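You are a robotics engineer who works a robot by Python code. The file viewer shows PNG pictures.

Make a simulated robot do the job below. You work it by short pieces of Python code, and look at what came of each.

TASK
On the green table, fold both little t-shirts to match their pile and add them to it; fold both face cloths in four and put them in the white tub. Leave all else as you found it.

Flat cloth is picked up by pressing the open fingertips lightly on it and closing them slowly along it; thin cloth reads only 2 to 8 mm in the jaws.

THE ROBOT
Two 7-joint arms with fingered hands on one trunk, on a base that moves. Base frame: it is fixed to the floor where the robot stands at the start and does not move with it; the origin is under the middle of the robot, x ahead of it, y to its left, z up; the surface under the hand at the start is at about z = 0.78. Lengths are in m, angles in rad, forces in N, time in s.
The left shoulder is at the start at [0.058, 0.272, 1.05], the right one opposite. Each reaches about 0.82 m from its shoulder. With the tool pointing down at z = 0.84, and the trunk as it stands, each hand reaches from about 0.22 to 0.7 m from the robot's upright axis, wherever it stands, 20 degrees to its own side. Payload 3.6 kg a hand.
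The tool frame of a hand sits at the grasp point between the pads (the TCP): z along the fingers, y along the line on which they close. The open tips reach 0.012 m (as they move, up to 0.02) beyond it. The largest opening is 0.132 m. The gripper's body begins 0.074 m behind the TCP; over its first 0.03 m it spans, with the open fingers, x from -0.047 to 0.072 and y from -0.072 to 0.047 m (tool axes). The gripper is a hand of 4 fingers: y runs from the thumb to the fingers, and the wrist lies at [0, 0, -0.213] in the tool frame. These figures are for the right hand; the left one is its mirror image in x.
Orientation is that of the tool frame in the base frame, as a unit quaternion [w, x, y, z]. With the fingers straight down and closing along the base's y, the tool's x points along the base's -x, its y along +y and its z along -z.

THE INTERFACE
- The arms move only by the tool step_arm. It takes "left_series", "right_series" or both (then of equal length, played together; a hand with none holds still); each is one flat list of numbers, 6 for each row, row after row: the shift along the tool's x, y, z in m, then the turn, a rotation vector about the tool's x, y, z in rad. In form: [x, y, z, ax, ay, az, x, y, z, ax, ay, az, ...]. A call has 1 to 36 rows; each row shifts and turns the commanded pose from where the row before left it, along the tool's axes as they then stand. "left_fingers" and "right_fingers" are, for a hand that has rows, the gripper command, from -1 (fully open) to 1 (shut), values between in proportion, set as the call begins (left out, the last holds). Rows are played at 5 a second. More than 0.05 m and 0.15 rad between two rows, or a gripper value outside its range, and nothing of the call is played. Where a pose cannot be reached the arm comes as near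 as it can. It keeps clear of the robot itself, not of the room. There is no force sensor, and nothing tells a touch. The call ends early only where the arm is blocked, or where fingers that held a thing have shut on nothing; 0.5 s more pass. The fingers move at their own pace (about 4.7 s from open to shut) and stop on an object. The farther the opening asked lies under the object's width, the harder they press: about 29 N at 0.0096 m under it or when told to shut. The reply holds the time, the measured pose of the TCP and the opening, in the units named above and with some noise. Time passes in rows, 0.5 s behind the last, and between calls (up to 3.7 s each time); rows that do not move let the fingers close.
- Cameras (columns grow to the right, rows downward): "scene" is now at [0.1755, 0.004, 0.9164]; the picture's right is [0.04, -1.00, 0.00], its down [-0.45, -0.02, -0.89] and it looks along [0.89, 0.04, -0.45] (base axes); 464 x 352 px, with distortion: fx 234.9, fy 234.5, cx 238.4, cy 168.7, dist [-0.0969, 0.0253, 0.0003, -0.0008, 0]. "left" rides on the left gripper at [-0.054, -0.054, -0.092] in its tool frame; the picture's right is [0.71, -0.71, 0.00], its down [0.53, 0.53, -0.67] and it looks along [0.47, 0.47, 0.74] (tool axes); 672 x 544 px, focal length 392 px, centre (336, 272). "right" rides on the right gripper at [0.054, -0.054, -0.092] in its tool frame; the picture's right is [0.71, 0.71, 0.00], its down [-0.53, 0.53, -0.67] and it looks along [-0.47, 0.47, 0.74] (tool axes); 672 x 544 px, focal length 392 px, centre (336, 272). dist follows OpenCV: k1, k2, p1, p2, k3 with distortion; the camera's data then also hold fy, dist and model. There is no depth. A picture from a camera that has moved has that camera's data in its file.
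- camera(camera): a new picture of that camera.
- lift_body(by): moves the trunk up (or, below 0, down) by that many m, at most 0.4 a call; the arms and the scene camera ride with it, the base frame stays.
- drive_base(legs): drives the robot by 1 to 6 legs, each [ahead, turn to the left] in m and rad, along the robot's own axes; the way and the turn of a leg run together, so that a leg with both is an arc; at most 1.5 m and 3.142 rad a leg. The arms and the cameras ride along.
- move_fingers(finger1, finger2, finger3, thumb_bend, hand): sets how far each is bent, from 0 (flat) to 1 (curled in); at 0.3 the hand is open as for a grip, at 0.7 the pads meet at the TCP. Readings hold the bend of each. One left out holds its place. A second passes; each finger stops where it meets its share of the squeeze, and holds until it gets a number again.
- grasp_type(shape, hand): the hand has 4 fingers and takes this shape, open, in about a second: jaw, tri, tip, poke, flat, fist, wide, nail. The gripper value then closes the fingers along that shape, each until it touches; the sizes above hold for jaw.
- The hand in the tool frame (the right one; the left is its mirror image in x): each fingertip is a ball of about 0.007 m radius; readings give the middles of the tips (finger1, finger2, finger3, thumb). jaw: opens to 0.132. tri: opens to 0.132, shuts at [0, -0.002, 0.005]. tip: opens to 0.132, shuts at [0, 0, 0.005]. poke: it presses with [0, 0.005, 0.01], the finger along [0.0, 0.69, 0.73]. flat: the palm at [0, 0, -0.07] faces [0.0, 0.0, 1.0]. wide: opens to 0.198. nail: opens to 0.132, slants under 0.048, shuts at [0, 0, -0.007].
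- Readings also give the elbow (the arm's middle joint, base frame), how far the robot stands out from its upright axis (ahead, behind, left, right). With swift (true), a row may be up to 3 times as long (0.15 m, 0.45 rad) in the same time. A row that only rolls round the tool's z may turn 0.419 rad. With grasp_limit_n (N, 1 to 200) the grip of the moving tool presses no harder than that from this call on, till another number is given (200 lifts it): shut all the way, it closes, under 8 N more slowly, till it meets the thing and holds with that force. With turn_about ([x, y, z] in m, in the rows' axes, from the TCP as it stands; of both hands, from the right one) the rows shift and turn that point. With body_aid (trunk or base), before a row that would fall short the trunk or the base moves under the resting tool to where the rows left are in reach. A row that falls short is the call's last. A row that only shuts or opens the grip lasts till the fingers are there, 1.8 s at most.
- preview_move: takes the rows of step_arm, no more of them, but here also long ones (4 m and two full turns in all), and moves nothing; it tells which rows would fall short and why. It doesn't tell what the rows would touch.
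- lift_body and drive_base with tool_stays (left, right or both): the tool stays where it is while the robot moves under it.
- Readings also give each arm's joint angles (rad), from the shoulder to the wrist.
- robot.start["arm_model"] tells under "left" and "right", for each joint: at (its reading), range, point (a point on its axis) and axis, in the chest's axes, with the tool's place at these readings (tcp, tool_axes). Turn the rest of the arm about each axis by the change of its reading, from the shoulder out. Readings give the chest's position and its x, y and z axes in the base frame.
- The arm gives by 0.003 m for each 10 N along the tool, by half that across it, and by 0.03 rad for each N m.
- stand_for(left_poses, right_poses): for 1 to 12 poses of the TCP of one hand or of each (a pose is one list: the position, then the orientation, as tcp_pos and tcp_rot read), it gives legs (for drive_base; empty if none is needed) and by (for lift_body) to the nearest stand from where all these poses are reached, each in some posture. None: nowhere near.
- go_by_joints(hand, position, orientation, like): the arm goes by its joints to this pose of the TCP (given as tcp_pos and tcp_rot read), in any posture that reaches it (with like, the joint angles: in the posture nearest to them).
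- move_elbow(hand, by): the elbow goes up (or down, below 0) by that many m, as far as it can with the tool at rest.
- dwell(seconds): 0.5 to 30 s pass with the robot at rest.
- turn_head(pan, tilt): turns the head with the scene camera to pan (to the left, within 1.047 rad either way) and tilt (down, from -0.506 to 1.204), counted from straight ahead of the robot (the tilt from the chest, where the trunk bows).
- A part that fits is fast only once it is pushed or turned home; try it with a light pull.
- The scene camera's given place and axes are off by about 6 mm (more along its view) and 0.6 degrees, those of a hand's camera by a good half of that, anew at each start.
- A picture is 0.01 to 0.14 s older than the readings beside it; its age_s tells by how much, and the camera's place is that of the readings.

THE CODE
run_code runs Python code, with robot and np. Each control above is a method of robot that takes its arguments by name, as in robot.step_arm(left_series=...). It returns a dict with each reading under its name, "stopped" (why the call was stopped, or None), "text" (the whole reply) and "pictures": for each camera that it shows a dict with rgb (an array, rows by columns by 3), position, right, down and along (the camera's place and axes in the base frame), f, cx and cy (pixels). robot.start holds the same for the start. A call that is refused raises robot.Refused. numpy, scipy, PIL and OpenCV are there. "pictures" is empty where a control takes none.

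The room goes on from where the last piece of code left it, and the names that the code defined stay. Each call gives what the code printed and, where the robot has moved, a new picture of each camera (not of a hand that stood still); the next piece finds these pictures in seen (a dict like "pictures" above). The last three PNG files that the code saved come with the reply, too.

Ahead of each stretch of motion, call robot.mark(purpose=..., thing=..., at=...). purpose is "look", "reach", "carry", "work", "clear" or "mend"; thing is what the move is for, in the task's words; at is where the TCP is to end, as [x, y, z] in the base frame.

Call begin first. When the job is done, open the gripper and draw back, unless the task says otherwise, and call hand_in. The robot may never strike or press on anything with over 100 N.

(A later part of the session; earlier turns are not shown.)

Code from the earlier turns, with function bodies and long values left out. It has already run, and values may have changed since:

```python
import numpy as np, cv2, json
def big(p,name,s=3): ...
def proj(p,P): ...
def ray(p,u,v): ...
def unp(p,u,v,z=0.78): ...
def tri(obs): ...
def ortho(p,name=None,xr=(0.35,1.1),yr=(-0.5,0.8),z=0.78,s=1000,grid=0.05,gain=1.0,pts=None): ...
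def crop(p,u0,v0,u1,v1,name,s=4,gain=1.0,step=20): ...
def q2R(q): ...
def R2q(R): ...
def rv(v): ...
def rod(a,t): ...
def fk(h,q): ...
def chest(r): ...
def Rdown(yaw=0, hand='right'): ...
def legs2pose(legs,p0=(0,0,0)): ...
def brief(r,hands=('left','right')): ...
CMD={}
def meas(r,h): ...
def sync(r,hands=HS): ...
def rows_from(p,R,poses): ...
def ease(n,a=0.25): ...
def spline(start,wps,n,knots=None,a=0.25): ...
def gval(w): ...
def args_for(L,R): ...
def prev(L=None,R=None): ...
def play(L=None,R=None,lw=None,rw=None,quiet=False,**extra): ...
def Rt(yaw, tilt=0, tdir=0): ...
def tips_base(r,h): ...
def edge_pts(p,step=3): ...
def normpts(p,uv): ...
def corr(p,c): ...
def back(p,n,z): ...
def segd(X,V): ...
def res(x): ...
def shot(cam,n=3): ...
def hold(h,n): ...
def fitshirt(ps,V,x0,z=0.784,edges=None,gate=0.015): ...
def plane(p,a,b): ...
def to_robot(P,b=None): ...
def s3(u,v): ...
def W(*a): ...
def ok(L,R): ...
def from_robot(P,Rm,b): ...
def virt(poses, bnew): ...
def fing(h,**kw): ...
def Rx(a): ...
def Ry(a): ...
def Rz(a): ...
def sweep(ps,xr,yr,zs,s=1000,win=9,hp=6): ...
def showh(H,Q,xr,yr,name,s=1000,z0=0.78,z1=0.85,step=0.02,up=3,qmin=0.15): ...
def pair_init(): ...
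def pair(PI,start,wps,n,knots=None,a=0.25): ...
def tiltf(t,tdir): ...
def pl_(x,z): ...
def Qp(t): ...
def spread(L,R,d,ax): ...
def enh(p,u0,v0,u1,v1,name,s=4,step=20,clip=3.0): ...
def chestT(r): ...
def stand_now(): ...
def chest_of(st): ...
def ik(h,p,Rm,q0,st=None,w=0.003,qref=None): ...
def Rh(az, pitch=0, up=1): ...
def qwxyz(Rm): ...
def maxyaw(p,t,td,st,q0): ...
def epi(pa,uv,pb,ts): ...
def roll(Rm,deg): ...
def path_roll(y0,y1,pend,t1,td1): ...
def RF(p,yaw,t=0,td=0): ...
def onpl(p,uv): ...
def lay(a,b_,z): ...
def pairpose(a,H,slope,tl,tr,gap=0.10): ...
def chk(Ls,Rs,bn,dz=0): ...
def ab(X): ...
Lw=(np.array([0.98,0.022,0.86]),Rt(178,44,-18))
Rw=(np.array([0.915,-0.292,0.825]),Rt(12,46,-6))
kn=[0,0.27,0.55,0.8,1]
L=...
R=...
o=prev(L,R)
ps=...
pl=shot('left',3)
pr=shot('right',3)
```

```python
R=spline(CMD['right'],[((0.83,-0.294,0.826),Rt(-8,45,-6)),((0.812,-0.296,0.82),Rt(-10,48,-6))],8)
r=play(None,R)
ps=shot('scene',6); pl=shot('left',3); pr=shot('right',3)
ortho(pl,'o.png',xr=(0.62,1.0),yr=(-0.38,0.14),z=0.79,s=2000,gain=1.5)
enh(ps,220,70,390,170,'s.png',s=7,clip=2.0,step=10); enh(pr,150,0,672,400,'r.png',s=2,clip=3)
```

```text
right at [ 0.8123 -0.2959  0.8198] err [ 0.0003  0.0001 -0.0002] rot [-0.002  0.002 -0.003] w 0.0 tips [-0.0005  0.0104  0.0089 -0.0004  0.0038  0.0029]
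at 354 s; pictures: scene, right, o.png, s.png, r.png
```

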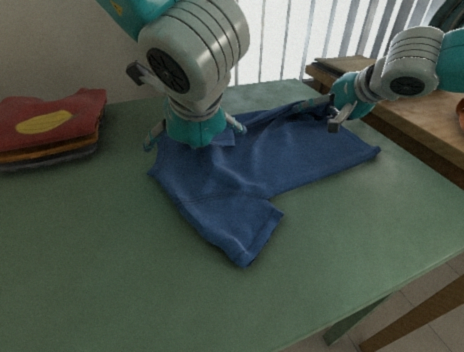

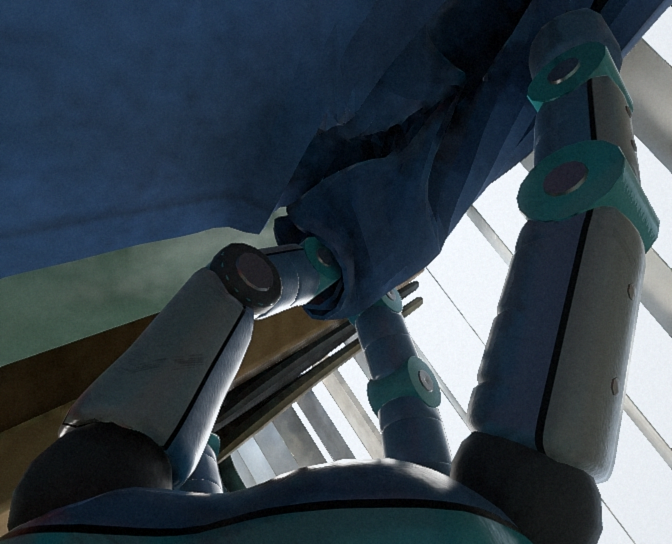

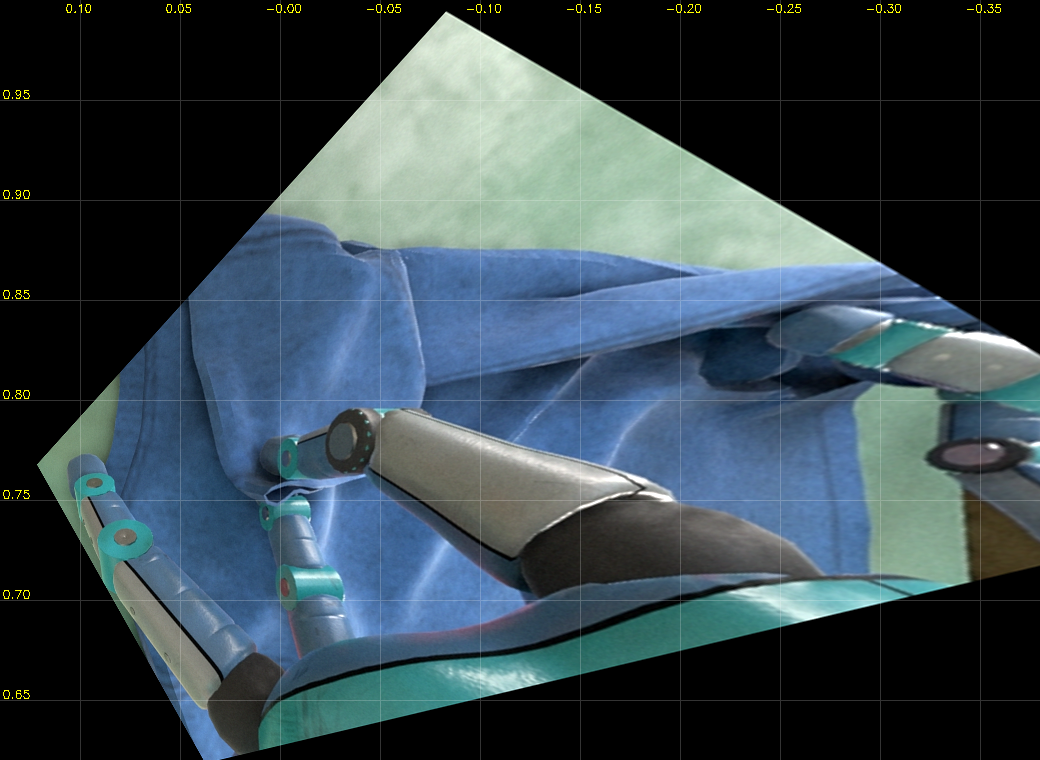

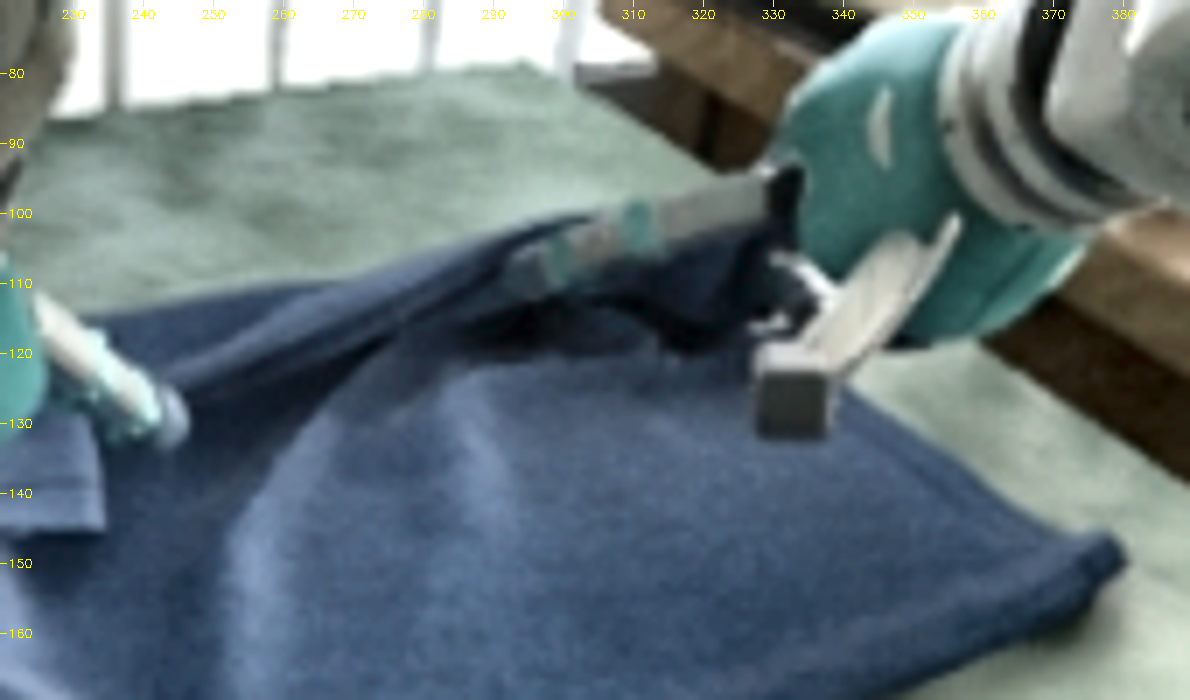

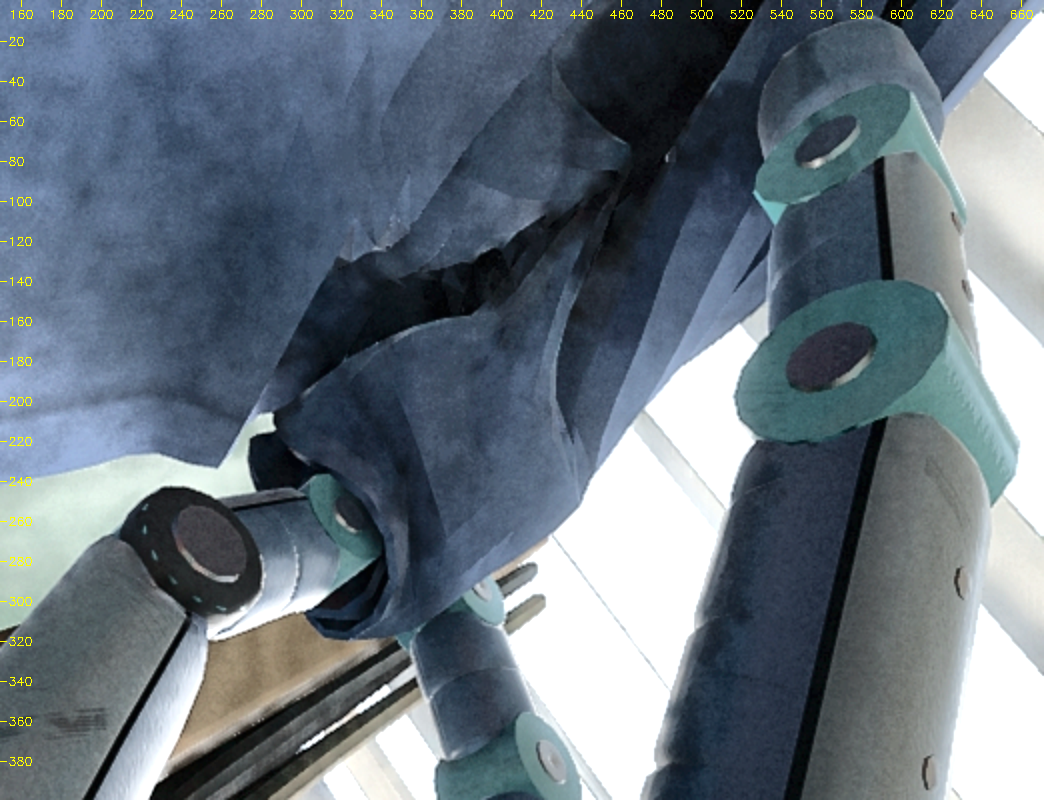

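```python
R=spline(CMD['right'],[((0.875,-0.295,0.828),Rt(-3,50,-6)),((0.928,-0.296,0.818),Rt(2,54,-6))],12)
o=ok(None,R); print(o)
robot.mark(purpose='mend',thing='blue t-shirt (lay the hem corner flat)',at=[0.928,-0.296,0.818])
if o[0]:
    r=play(None,R)
    robot.mark(purpose='clear',thing='blue t-shirt (let the sleeve go)',at=[0.80,0.015,0.87])
    L=hold('left',5)+spline(CMD['left'],[((0.735,0.014,0.852),Rt(180,30,0)),((0.79,0.015,0.885),Rt(180,12,-20))],11)
    r=play(L,None,lw=0.032); brief(r)
    ps=shot('scene',6); pl=shot('left',3)
    ortho(pl,'o.png',xr=(0.6,1.05),yr=(-0.38,0.2),z=0.79,s=1800,gain=1.5); big(ps,'s.png',3)
```

```text
(True, 'every row is in reach')
right at [ 0.9284 -0.2963  0.8189] err [ 0.0004 -0.0003  0.0009] rot [-0.003 -0.004  0.   ] w 0.0 tips [-0.0005  0.0104  0.0089 -0.0004  0.0038  0.0029]
left at [0.7896 0.0146 0.8847] err [-0.0004 -0.0004 -0.0003] rot [-0.003  0.006 -0.002] w 0.0326 tips [ 0.0002  0.0232  0.0046  0.0003 -0.0225  0.0054]
t 361.4 stopped None base [0.2731, 0.0976, -0.36] chest [0.278, 0.0973, 1.1601] out [0.79, 0.25, 0.39, 0.35]
  left [0.7896, 0.0146, 0.8847] [0.041, -0.703, 0.704, -0.094] w 0.0326 bend [0.09, 0.6, 0.05, 0.61] q [1.778, 0.59, -1.93, 1.569, -1.504, 0.922, 1.672] elb [0.712, 0.2749, 1.246]
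  right [0.9284, -0.2967, 0.8188] [0.36, 0.618, 0.64, 0.28] w 0.0 bend [0.27, 0.65, 0.28, 0.7] q [1.223, 0.272, -1.428, 0.499, 0.909, -0.286, 0.583] elb [0.4889, -0.2739, 1.058]
at 361 s; pictures: scene, right, left, o.png, s.png
```

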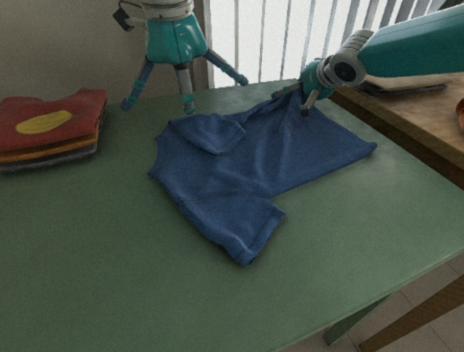

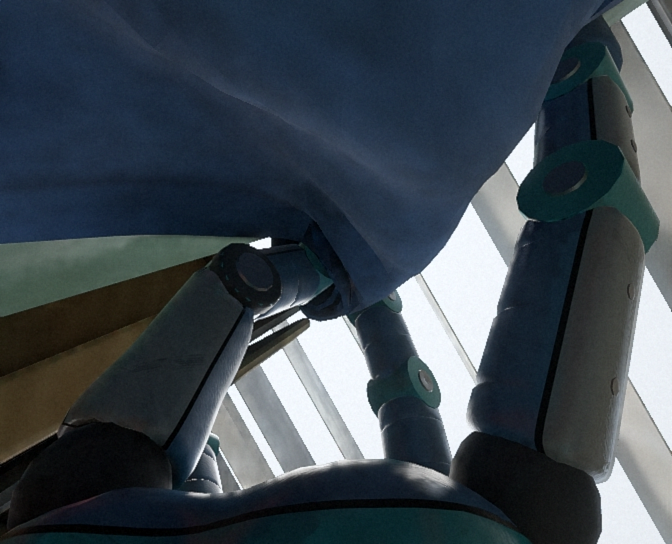

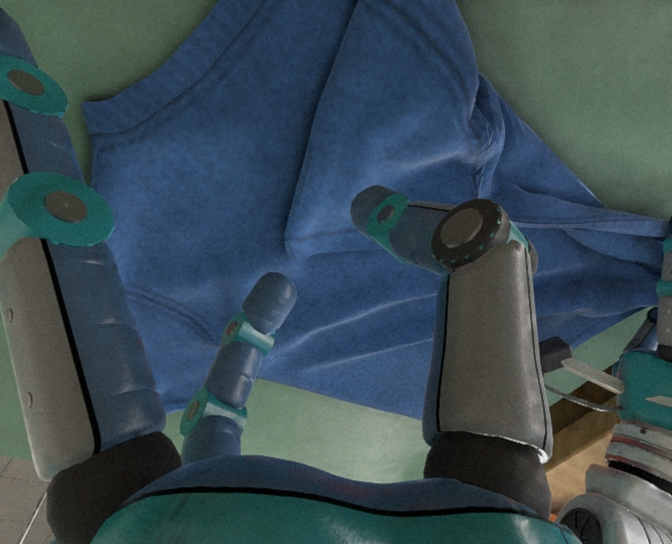

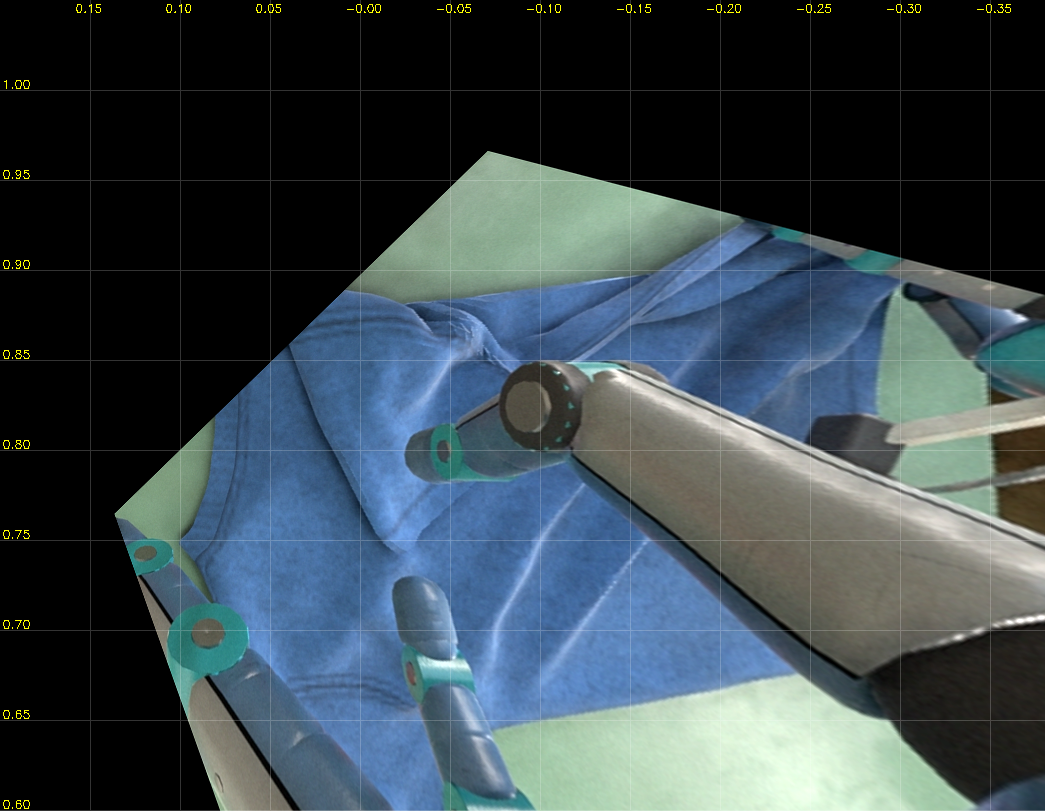

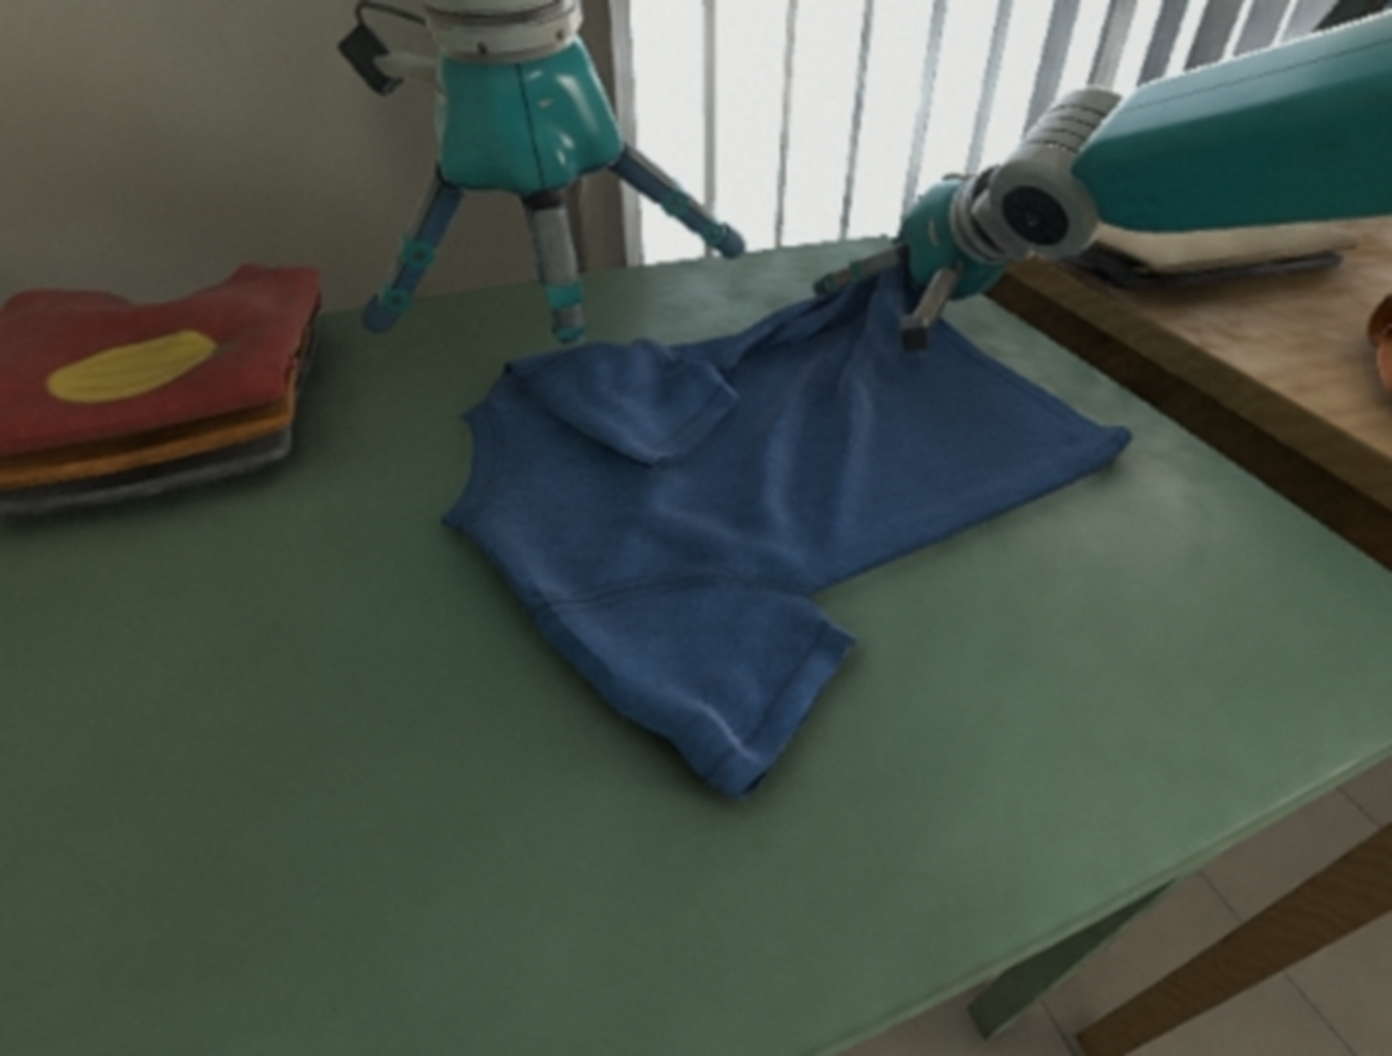

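```python
Rs=Rt(178,4,-30)
L=spline(CMD['left'],[((0.842,0.008,0.84),Rs),((0.848,0.008,0.7975),Rs)],10,knots=[0,0.55,1])
L+=spline(L[-1],[((0.85,0.052,0.7965),Rs)],8)
o=ok(L,None); print(o)
if o[0]:
    robot.mark(purpose='work',thing='blue t-shirt (smooth the far shoulder)',at=[0.85,0.052,0.797])
    r=play(L,None)
    L=spline(CMD['left'],[((0.845,0.052,0.83),Rs),((0.77,0.04,0.90),Rt(190,4,-30))],9,knots=[0,0.35,1])
    r=play(L,None)
    ps=shot('scene',6); pl=shot('left',3)
    ortho(ps,'o.png',xr=(0.42,1.1),yr=(-0.45,0.3),z=0.786,s=1400,gain=1.4); big(ps,'s.png',3)
```

```text
(True, 'every row is in reach')
left at [0.8503 0.0513 0.7968] err [ 0.0003 -0.0007  0.0003] rot [ 0.001  0.    -0.003] w 0.0323 tips [ 0.0002  0.0232  0.0046  0.0003 -0.0225  0.0054]
left at [0.7699 0.0394 0.9005] err [-0.0001 -0.0006  0.0005] rot [-0.004 -0.001 -0.002] w 0.0323 tips [ 0.0002  0.0232  0.0046  0.0003 -0.0225  0.0054]
at 368 s; pictures: scene, left, o.png, s.png
```

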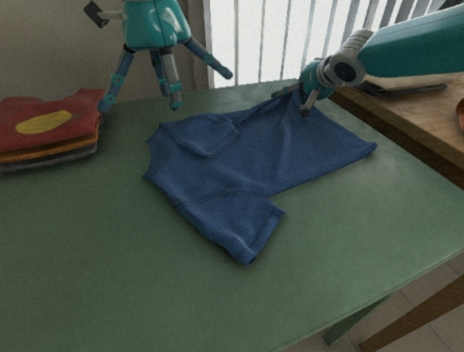

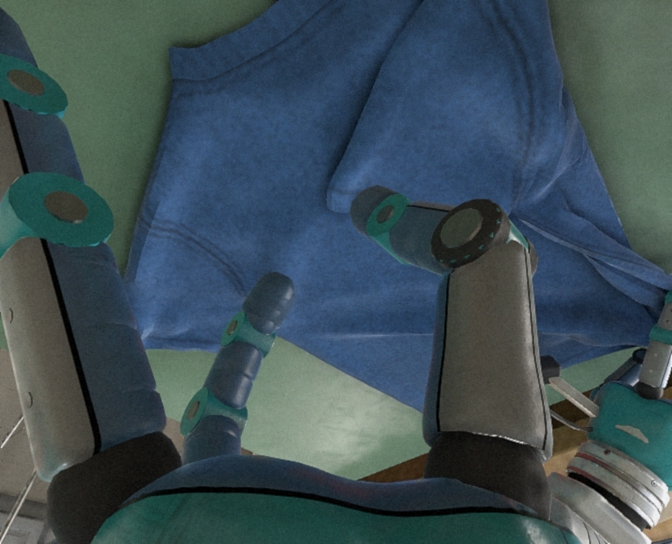

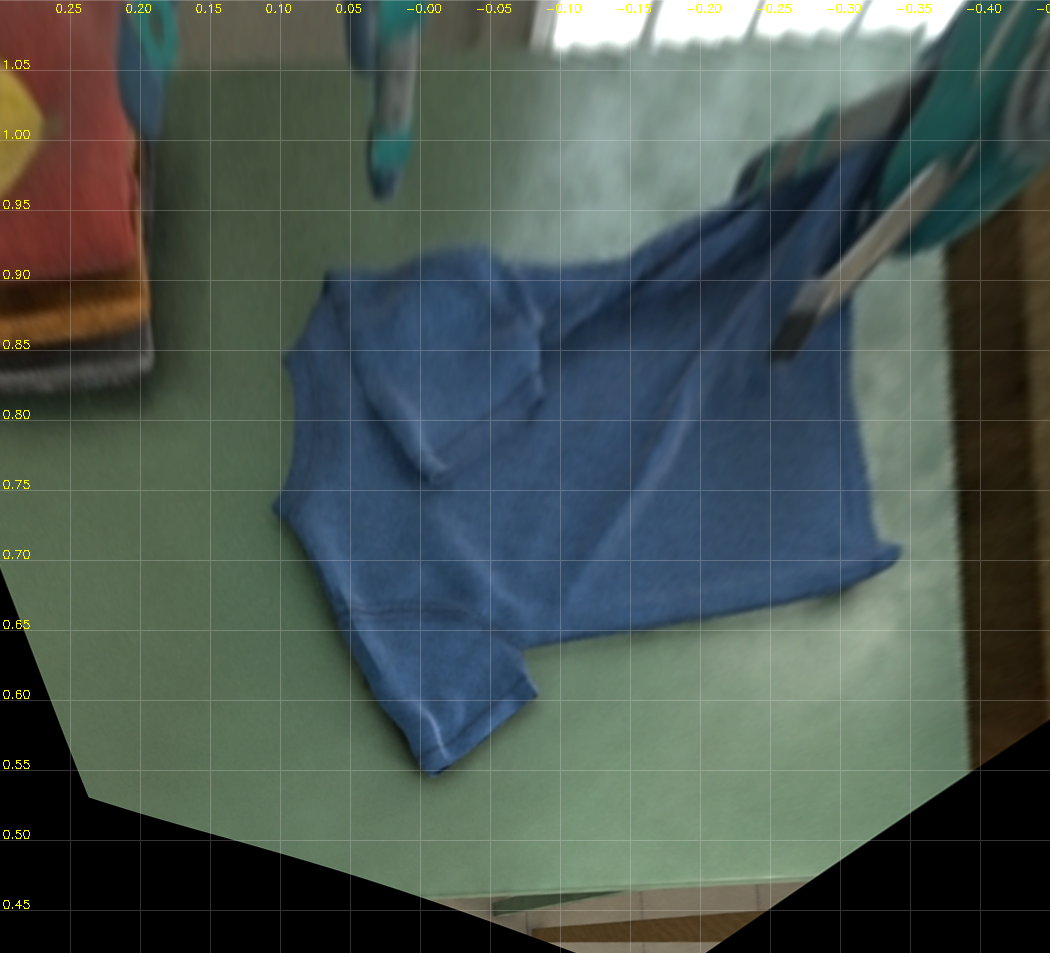

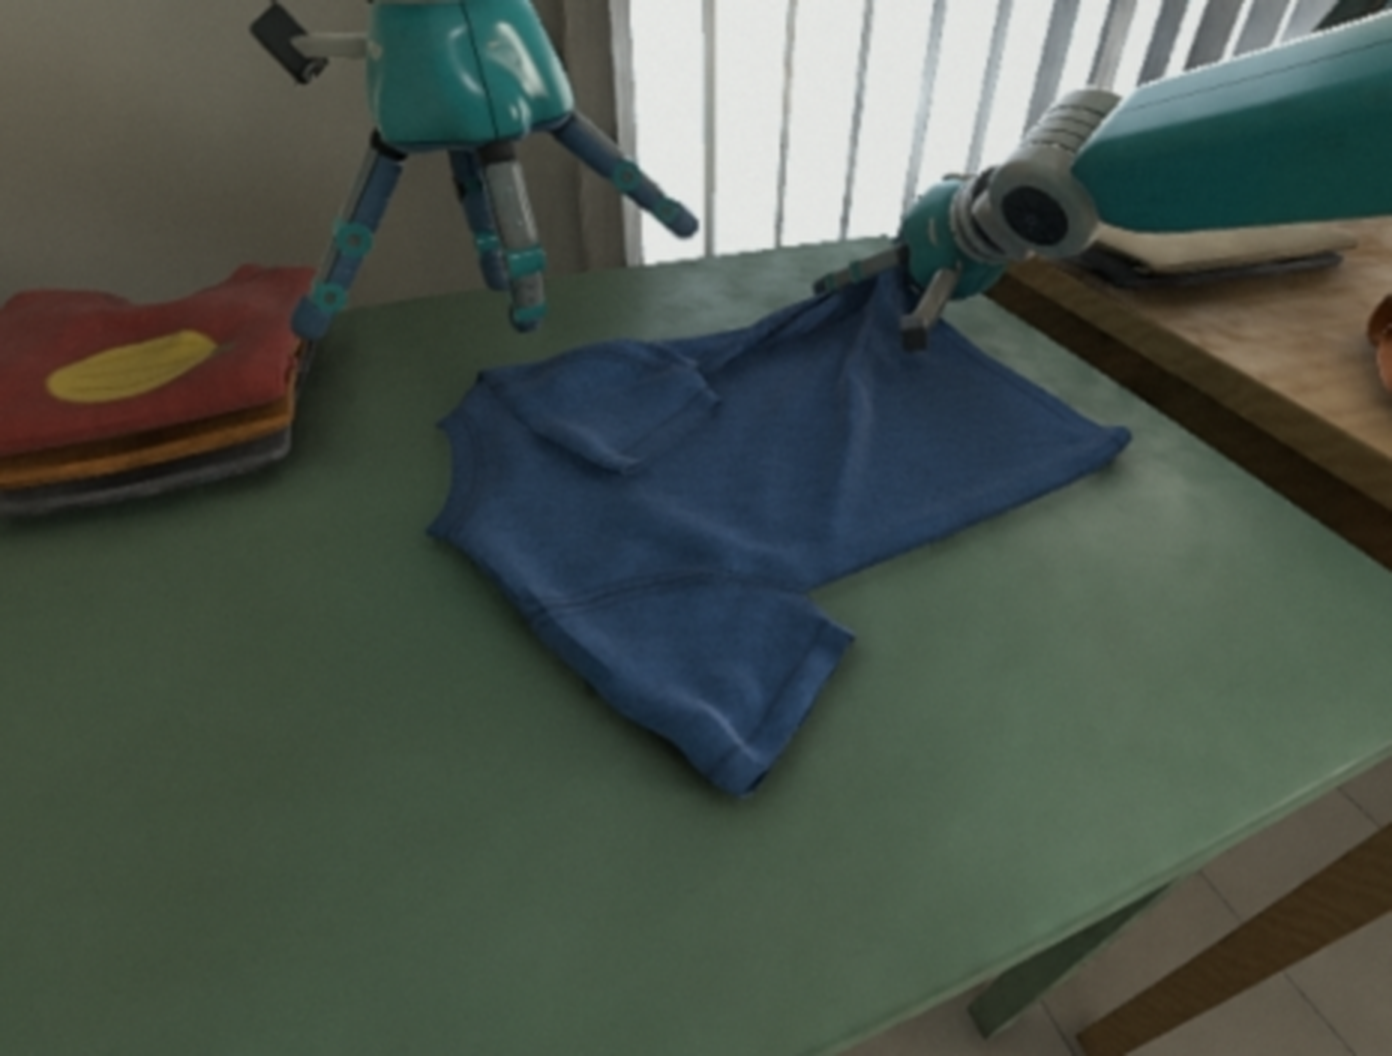

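```python
R=hold('right',4)+spline(CMD['right'],[((0.895,-0.296,0.86),Rt(2,46,-6)),((0.79,-0.29,0.905),Rt(5,20,-6)),((0.69,-0.285,0.885),Rt(8,0,0))],18,knots=[0,0.27,0.65,1])
L=hold('left',4)+spline(CMD['left'],[((0.60,-0.01,0.87),Rt(215,0,0))],18)
o=ok(L,R); print(o)
if o[0]:
    robot.mark(purpose='reach',thing='blue t-shirt (near cuff and hem corner)',at=[0.581,-0.015,0.792])
    r=play(L,R,lw=0.038,rw=0.038); brief(r)
    ps=shot('scene',6); pl=shot('left',3); pr=shot('right',3)
    ortho(pr,'or.png',xr=(0.6,1.02),yr=(-0.42,-0.1),z=0.786,s=2500,gain=1.3); ortho(pl,'ol.png',xr=(0.48,0.8),yr=(-0.2,0.15),z=0.786,s=2500,gain=1.4); big(ps,'s.png',3)
```

```text
(True, 'every row is in reach')
left at [ 0.6001 -0.0106  0.8701] err [ 0.0001 -0.0006  0.0001] rot [ 0.005  0.002 -0.003] w 0.0377 tips [-0.0007  0.0257  0.0056 -0.0001 -0.0265  0.0059]
right at [ 0.691  -0.2855  0.8844] err [ 0.001  -0.0005 -0.0006] rot [ 0.    -0.006 -0.002] w 0.0384 tips [-0.0006  0.0253  0.0054  0.0005 -0.0255  0.005 ]
t 373.0 stopped None base [0.2731, 0.0976, -0.36] chest [0.2776, 0.0974, 1.1577] out [0.58, 0.26, 0.34, 0.48]
  left [0.6001, -0.0106, 0.8701] [-0.002, 0.886, -0.463, -0.002] w 0.0377 bend [0.09, 0.58, 0.05, 0.59] q [1.899, 0.367, -1.916, 1.834, -1.381, 0.895, 2.667] elb [0.6812, 0.2029, 1.2609]
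  right [0.691, -0.2855, 0.8844] [0.002, 0.657, 0.754, 0.002] w 0.0384 bend [0.05, 0.58, 0.06, 0.58] q [1.421, 0.815, -1.47, 1.433, 1.602, -1.325, 0.396] elb [0.4332, -0.4021, 1.1669]
at 373 s; pictures: scene, right, left, or.png, ol.png, s.png
```

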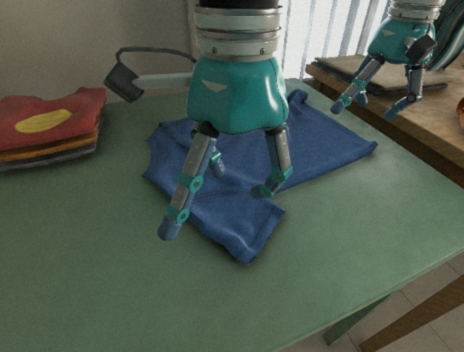

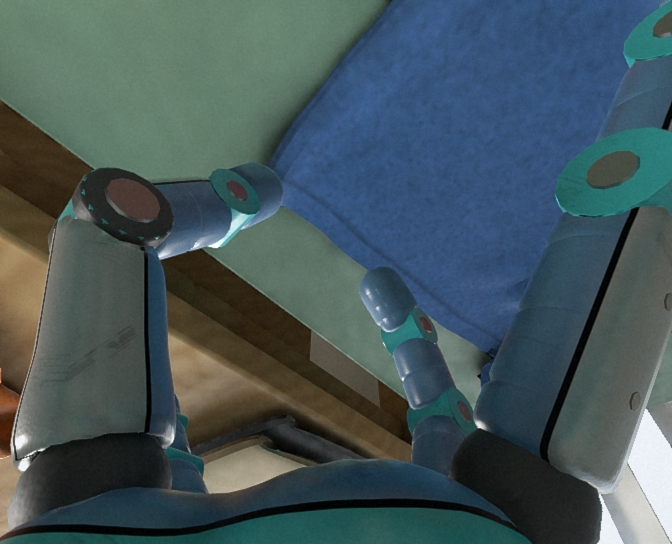

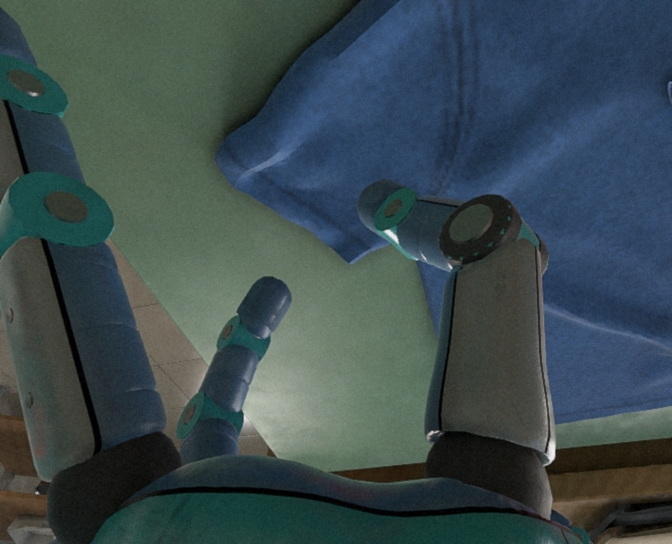

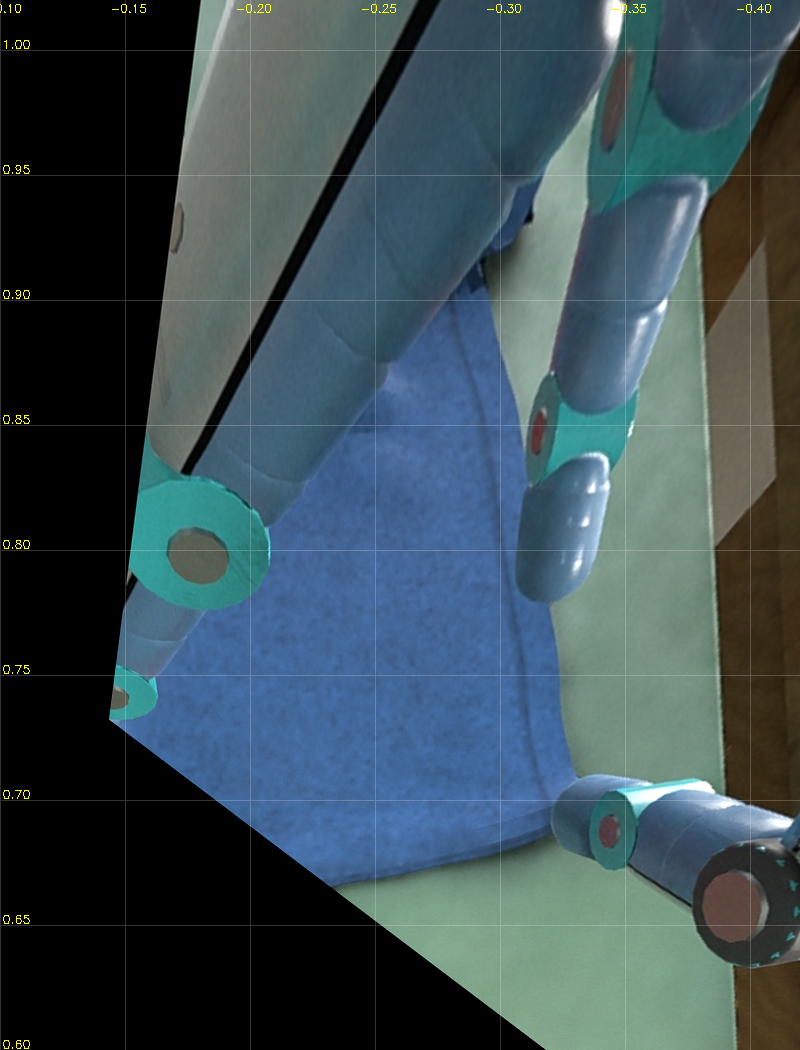

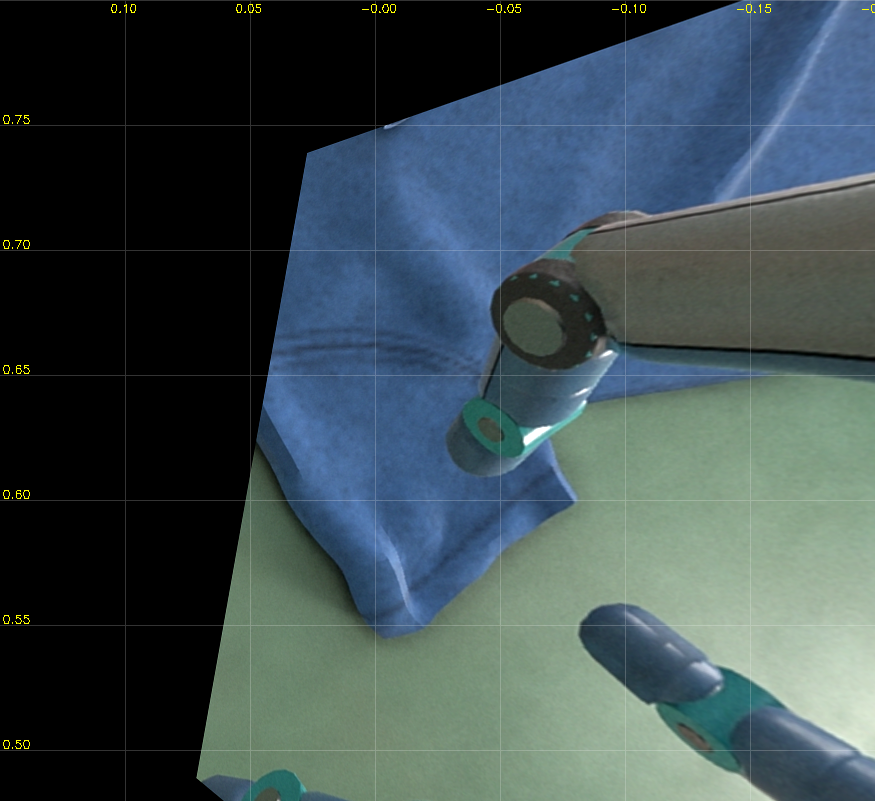

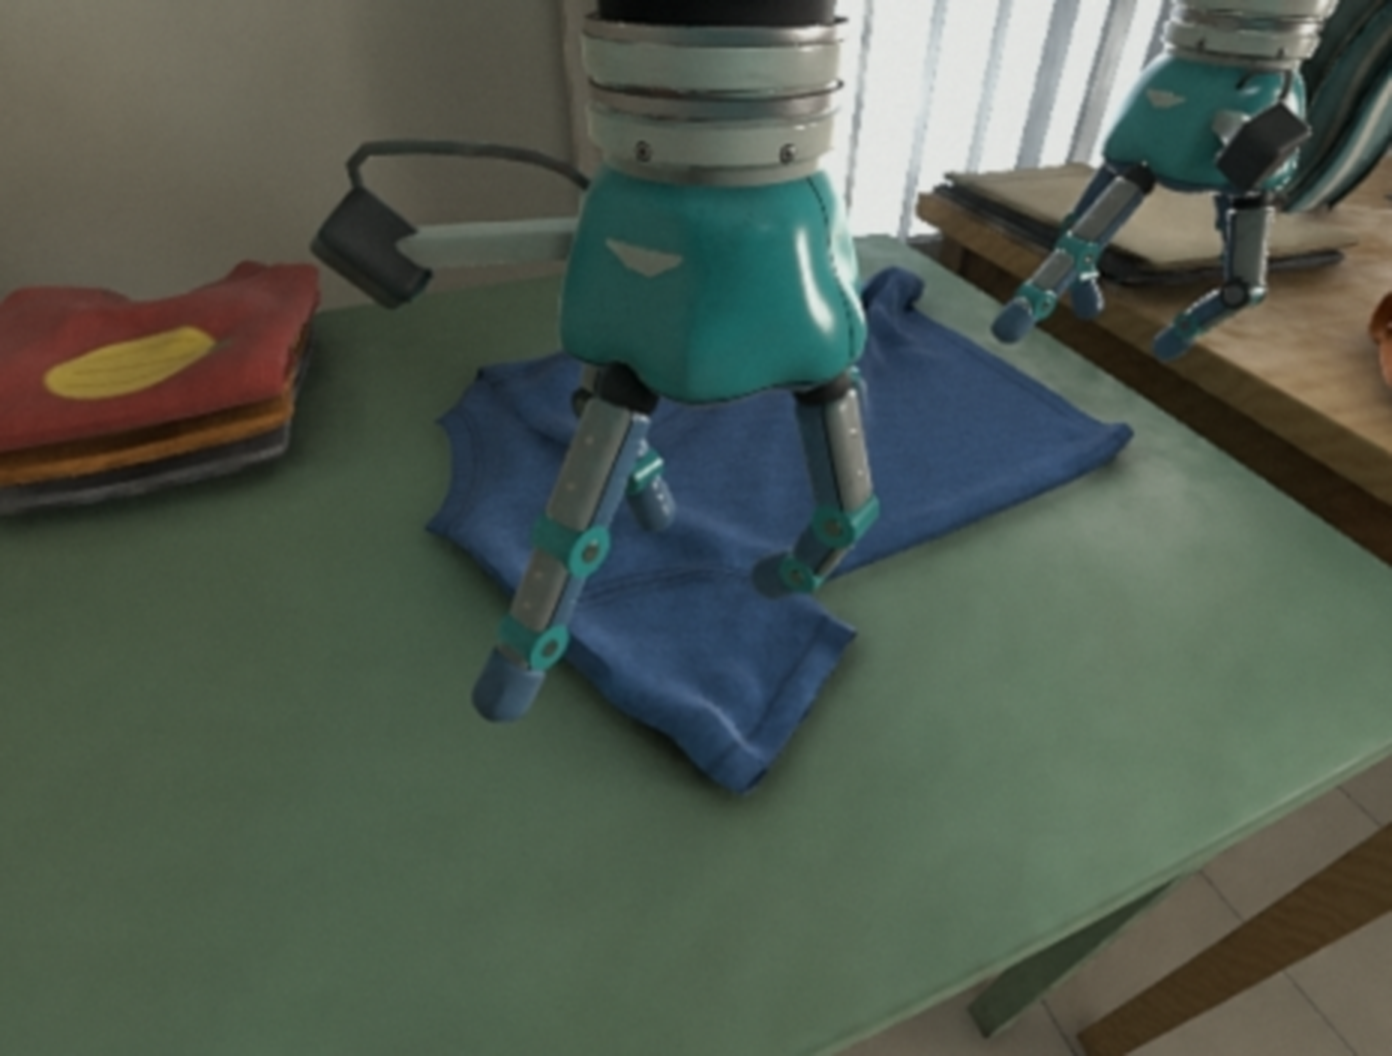

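```python
GL=(np.array([0.580,-0.019,0.789]),Rt(216)); GR=(np.array([0.696,-0.287,0.7935]),Rt(9))
L=spline(CMD['left'],[(GL[0]+[0,0,0.025],GL[1]),GL],10,knots=[0,0.55,1]); R=spline(CMD['right'],[(GR[0]+[0,0,0.025],GR[1]),GR],10,knots=[0,0.55,1])
o=ok(L,R); print(o)
if o[0]:
    r=play(L,R)
    r=play(hold('left',8),hold('right',8),lw=0.0,rw=0.0); brief(r)
    pl=shot('left',2); pr=shot('right',2)
```

```text
(True, 'every row is in reach')
left at [ 0.5799 -0.02    0.7917] err [-0.0001 -0.001   0.0027] rot [ 0.003 -0.004 -0.   ] w 0.0388 tips [-0.0007  0.0257  0.0056 -0.001  -0.0249  0.0049]
right at [ 0.6986 -0.2866  0.7969] err [0.0026 0.0004 0.0034] rot [ 0.001 -0.011 -0.004] w 0.0391 tips [ 0.      0.0243  0.0048  0.0005 -0.0255  0.005 ]
left at [ 0.5798 -0.0197  0.7911] err [-0.0002 -0.0007  0.0021] rot [ 0.     0.    -0.002] w 0.0082 tips [ 0.0001 -0.0019  0.0038 -0.0008 -0.0144  0.003 ]
right at [ 0.6978 -0.2862  0.7971] err [0.0018 0.0008 0.0036] rot [ 0.002 -0.007 -0.001] w 0.0014 tips [-0.0002  0.0098  0.0043  0.0005 -0.0033  0.0064]
t 379.4 stopped None base [0.2731, 0.0976, -0.36] chest [0.2771, 0.098, 1.1601] out [0.58, 0.25, 0.35, 0.46]
  left [0.5798, -0.0197, 0.7911] [0.0, 0.891, -0.455, 0.0] w 0.0082 bend [0.19, 0.73, 0.27, 0.63] q [1.768, 0.197, -2.012, 1.719, -1.531, 0.803, 2.794] elb [0.672, 0.1679, 1.2049]
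  right [0.6978, -0.2862, 0.7971] [0.002, 0.65, 0.76, 0.003] w 0.0014 bend [0.25, 0.69, 0.28, 0.7] q [1.293, 0.689, -1.517, 1.257, 1.524, -1.192, 0.318] elb [0.444, -0.3822, 1.117]
at 380 s; pictures: scene, right, left
```

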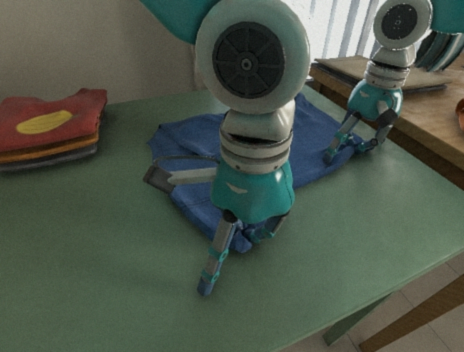

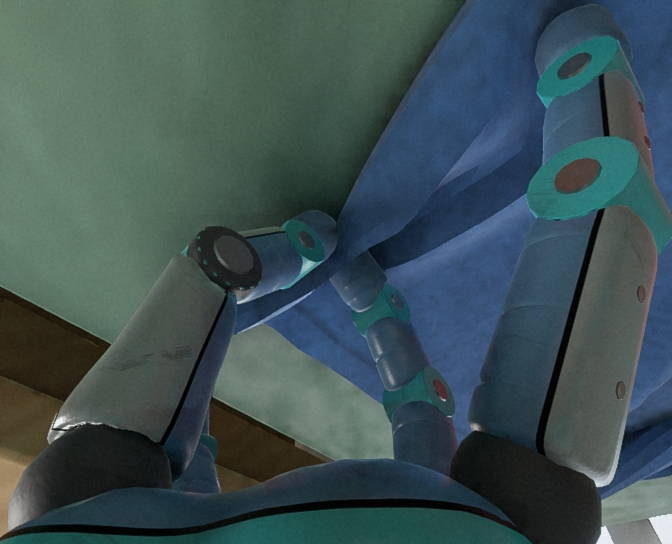

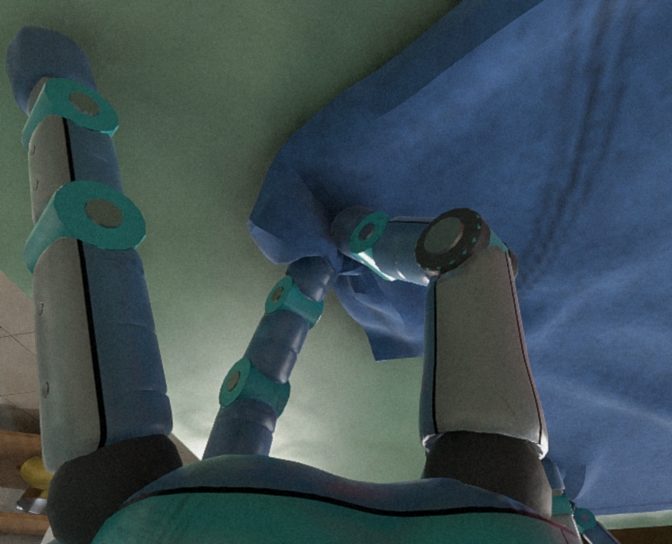

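```python
L=spline(CMD['left'],[((0.574,-0.017,0.812),Rt(213)),((0.552,-0.002,0.818),Rt(208))],8); R=spline(CMD['right'],[((0.688,-0.284,0.815),Rt(7)),((0.648,-0.272,0.82),Rt(2))],8)
o=ok(L,R); print(o)
if o[0]:
    robot.mark(purpose='work',thing='blue t-shirt (draw it nearer)',at=[0.475,0.028,0.818])
    r=play(L,R)
    r=robot.drive_base(legs=[[-0.082,0.0]]); sync(r); brief(r)
    ps=shot('scene',6); pl=shot('left',3); pr=shot('right',3)
    ortho(ps,'o.png',xr=(0.42,1.1),yr=(-0.45,0.3),z=0.786,s=1400,gain=1.4); big(ps,'s.png',3)
```

```text
(True, 'every row is in reach')
left at [ 0.5516 -0.0033  0.8185] err [-0.0004 -0.0013  0.0005] rot [0.    0.004 0.003] w 0.0082 tips [ 0.0001 -0.0019  0.0038 -0.0008 -0.0144  0.003 ]
right at [ 0.6488 -0.2719  0.8197] err [ 0.0008  0.0001 -0.0003] rot [ 0.001 -0.001 -0.001] w 0.001 tips [-0.0002  0.0098  0.0043  0.0005 -0.0033  0.0064]
t 383.4 stopped None base [0.1941, 0.1285, -0.362] chest [0.2025, 0.126, 1.1598] out [0.53, 0.26, 0.35, 0.5]
  left [0.4765, 0.0253, 0.8174] [0.0, 0.856, -0.516, -0.001] w 0.0082 bend [0.19, 0.73, 0.27, 0.63] q [1.854, 0.223, -1.995, 1.878, -1.559, 0.794, 2.793] elb [0.5918, 0.197, 1.2339]
  right [0.5736, -0.243, 0.819] [0.0, 0.695, 0.719, 0.001] w 0.001 bend [0.27, 0.69, 0.28, 0.7] q [1.318, 0.838, -1.543, 1.578, 1.487, -1.196, 0.623] elb [0.3417, -0.3841, 1.1409]
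at 386 s; pictures: scene, right, left, o.png, s.png
```

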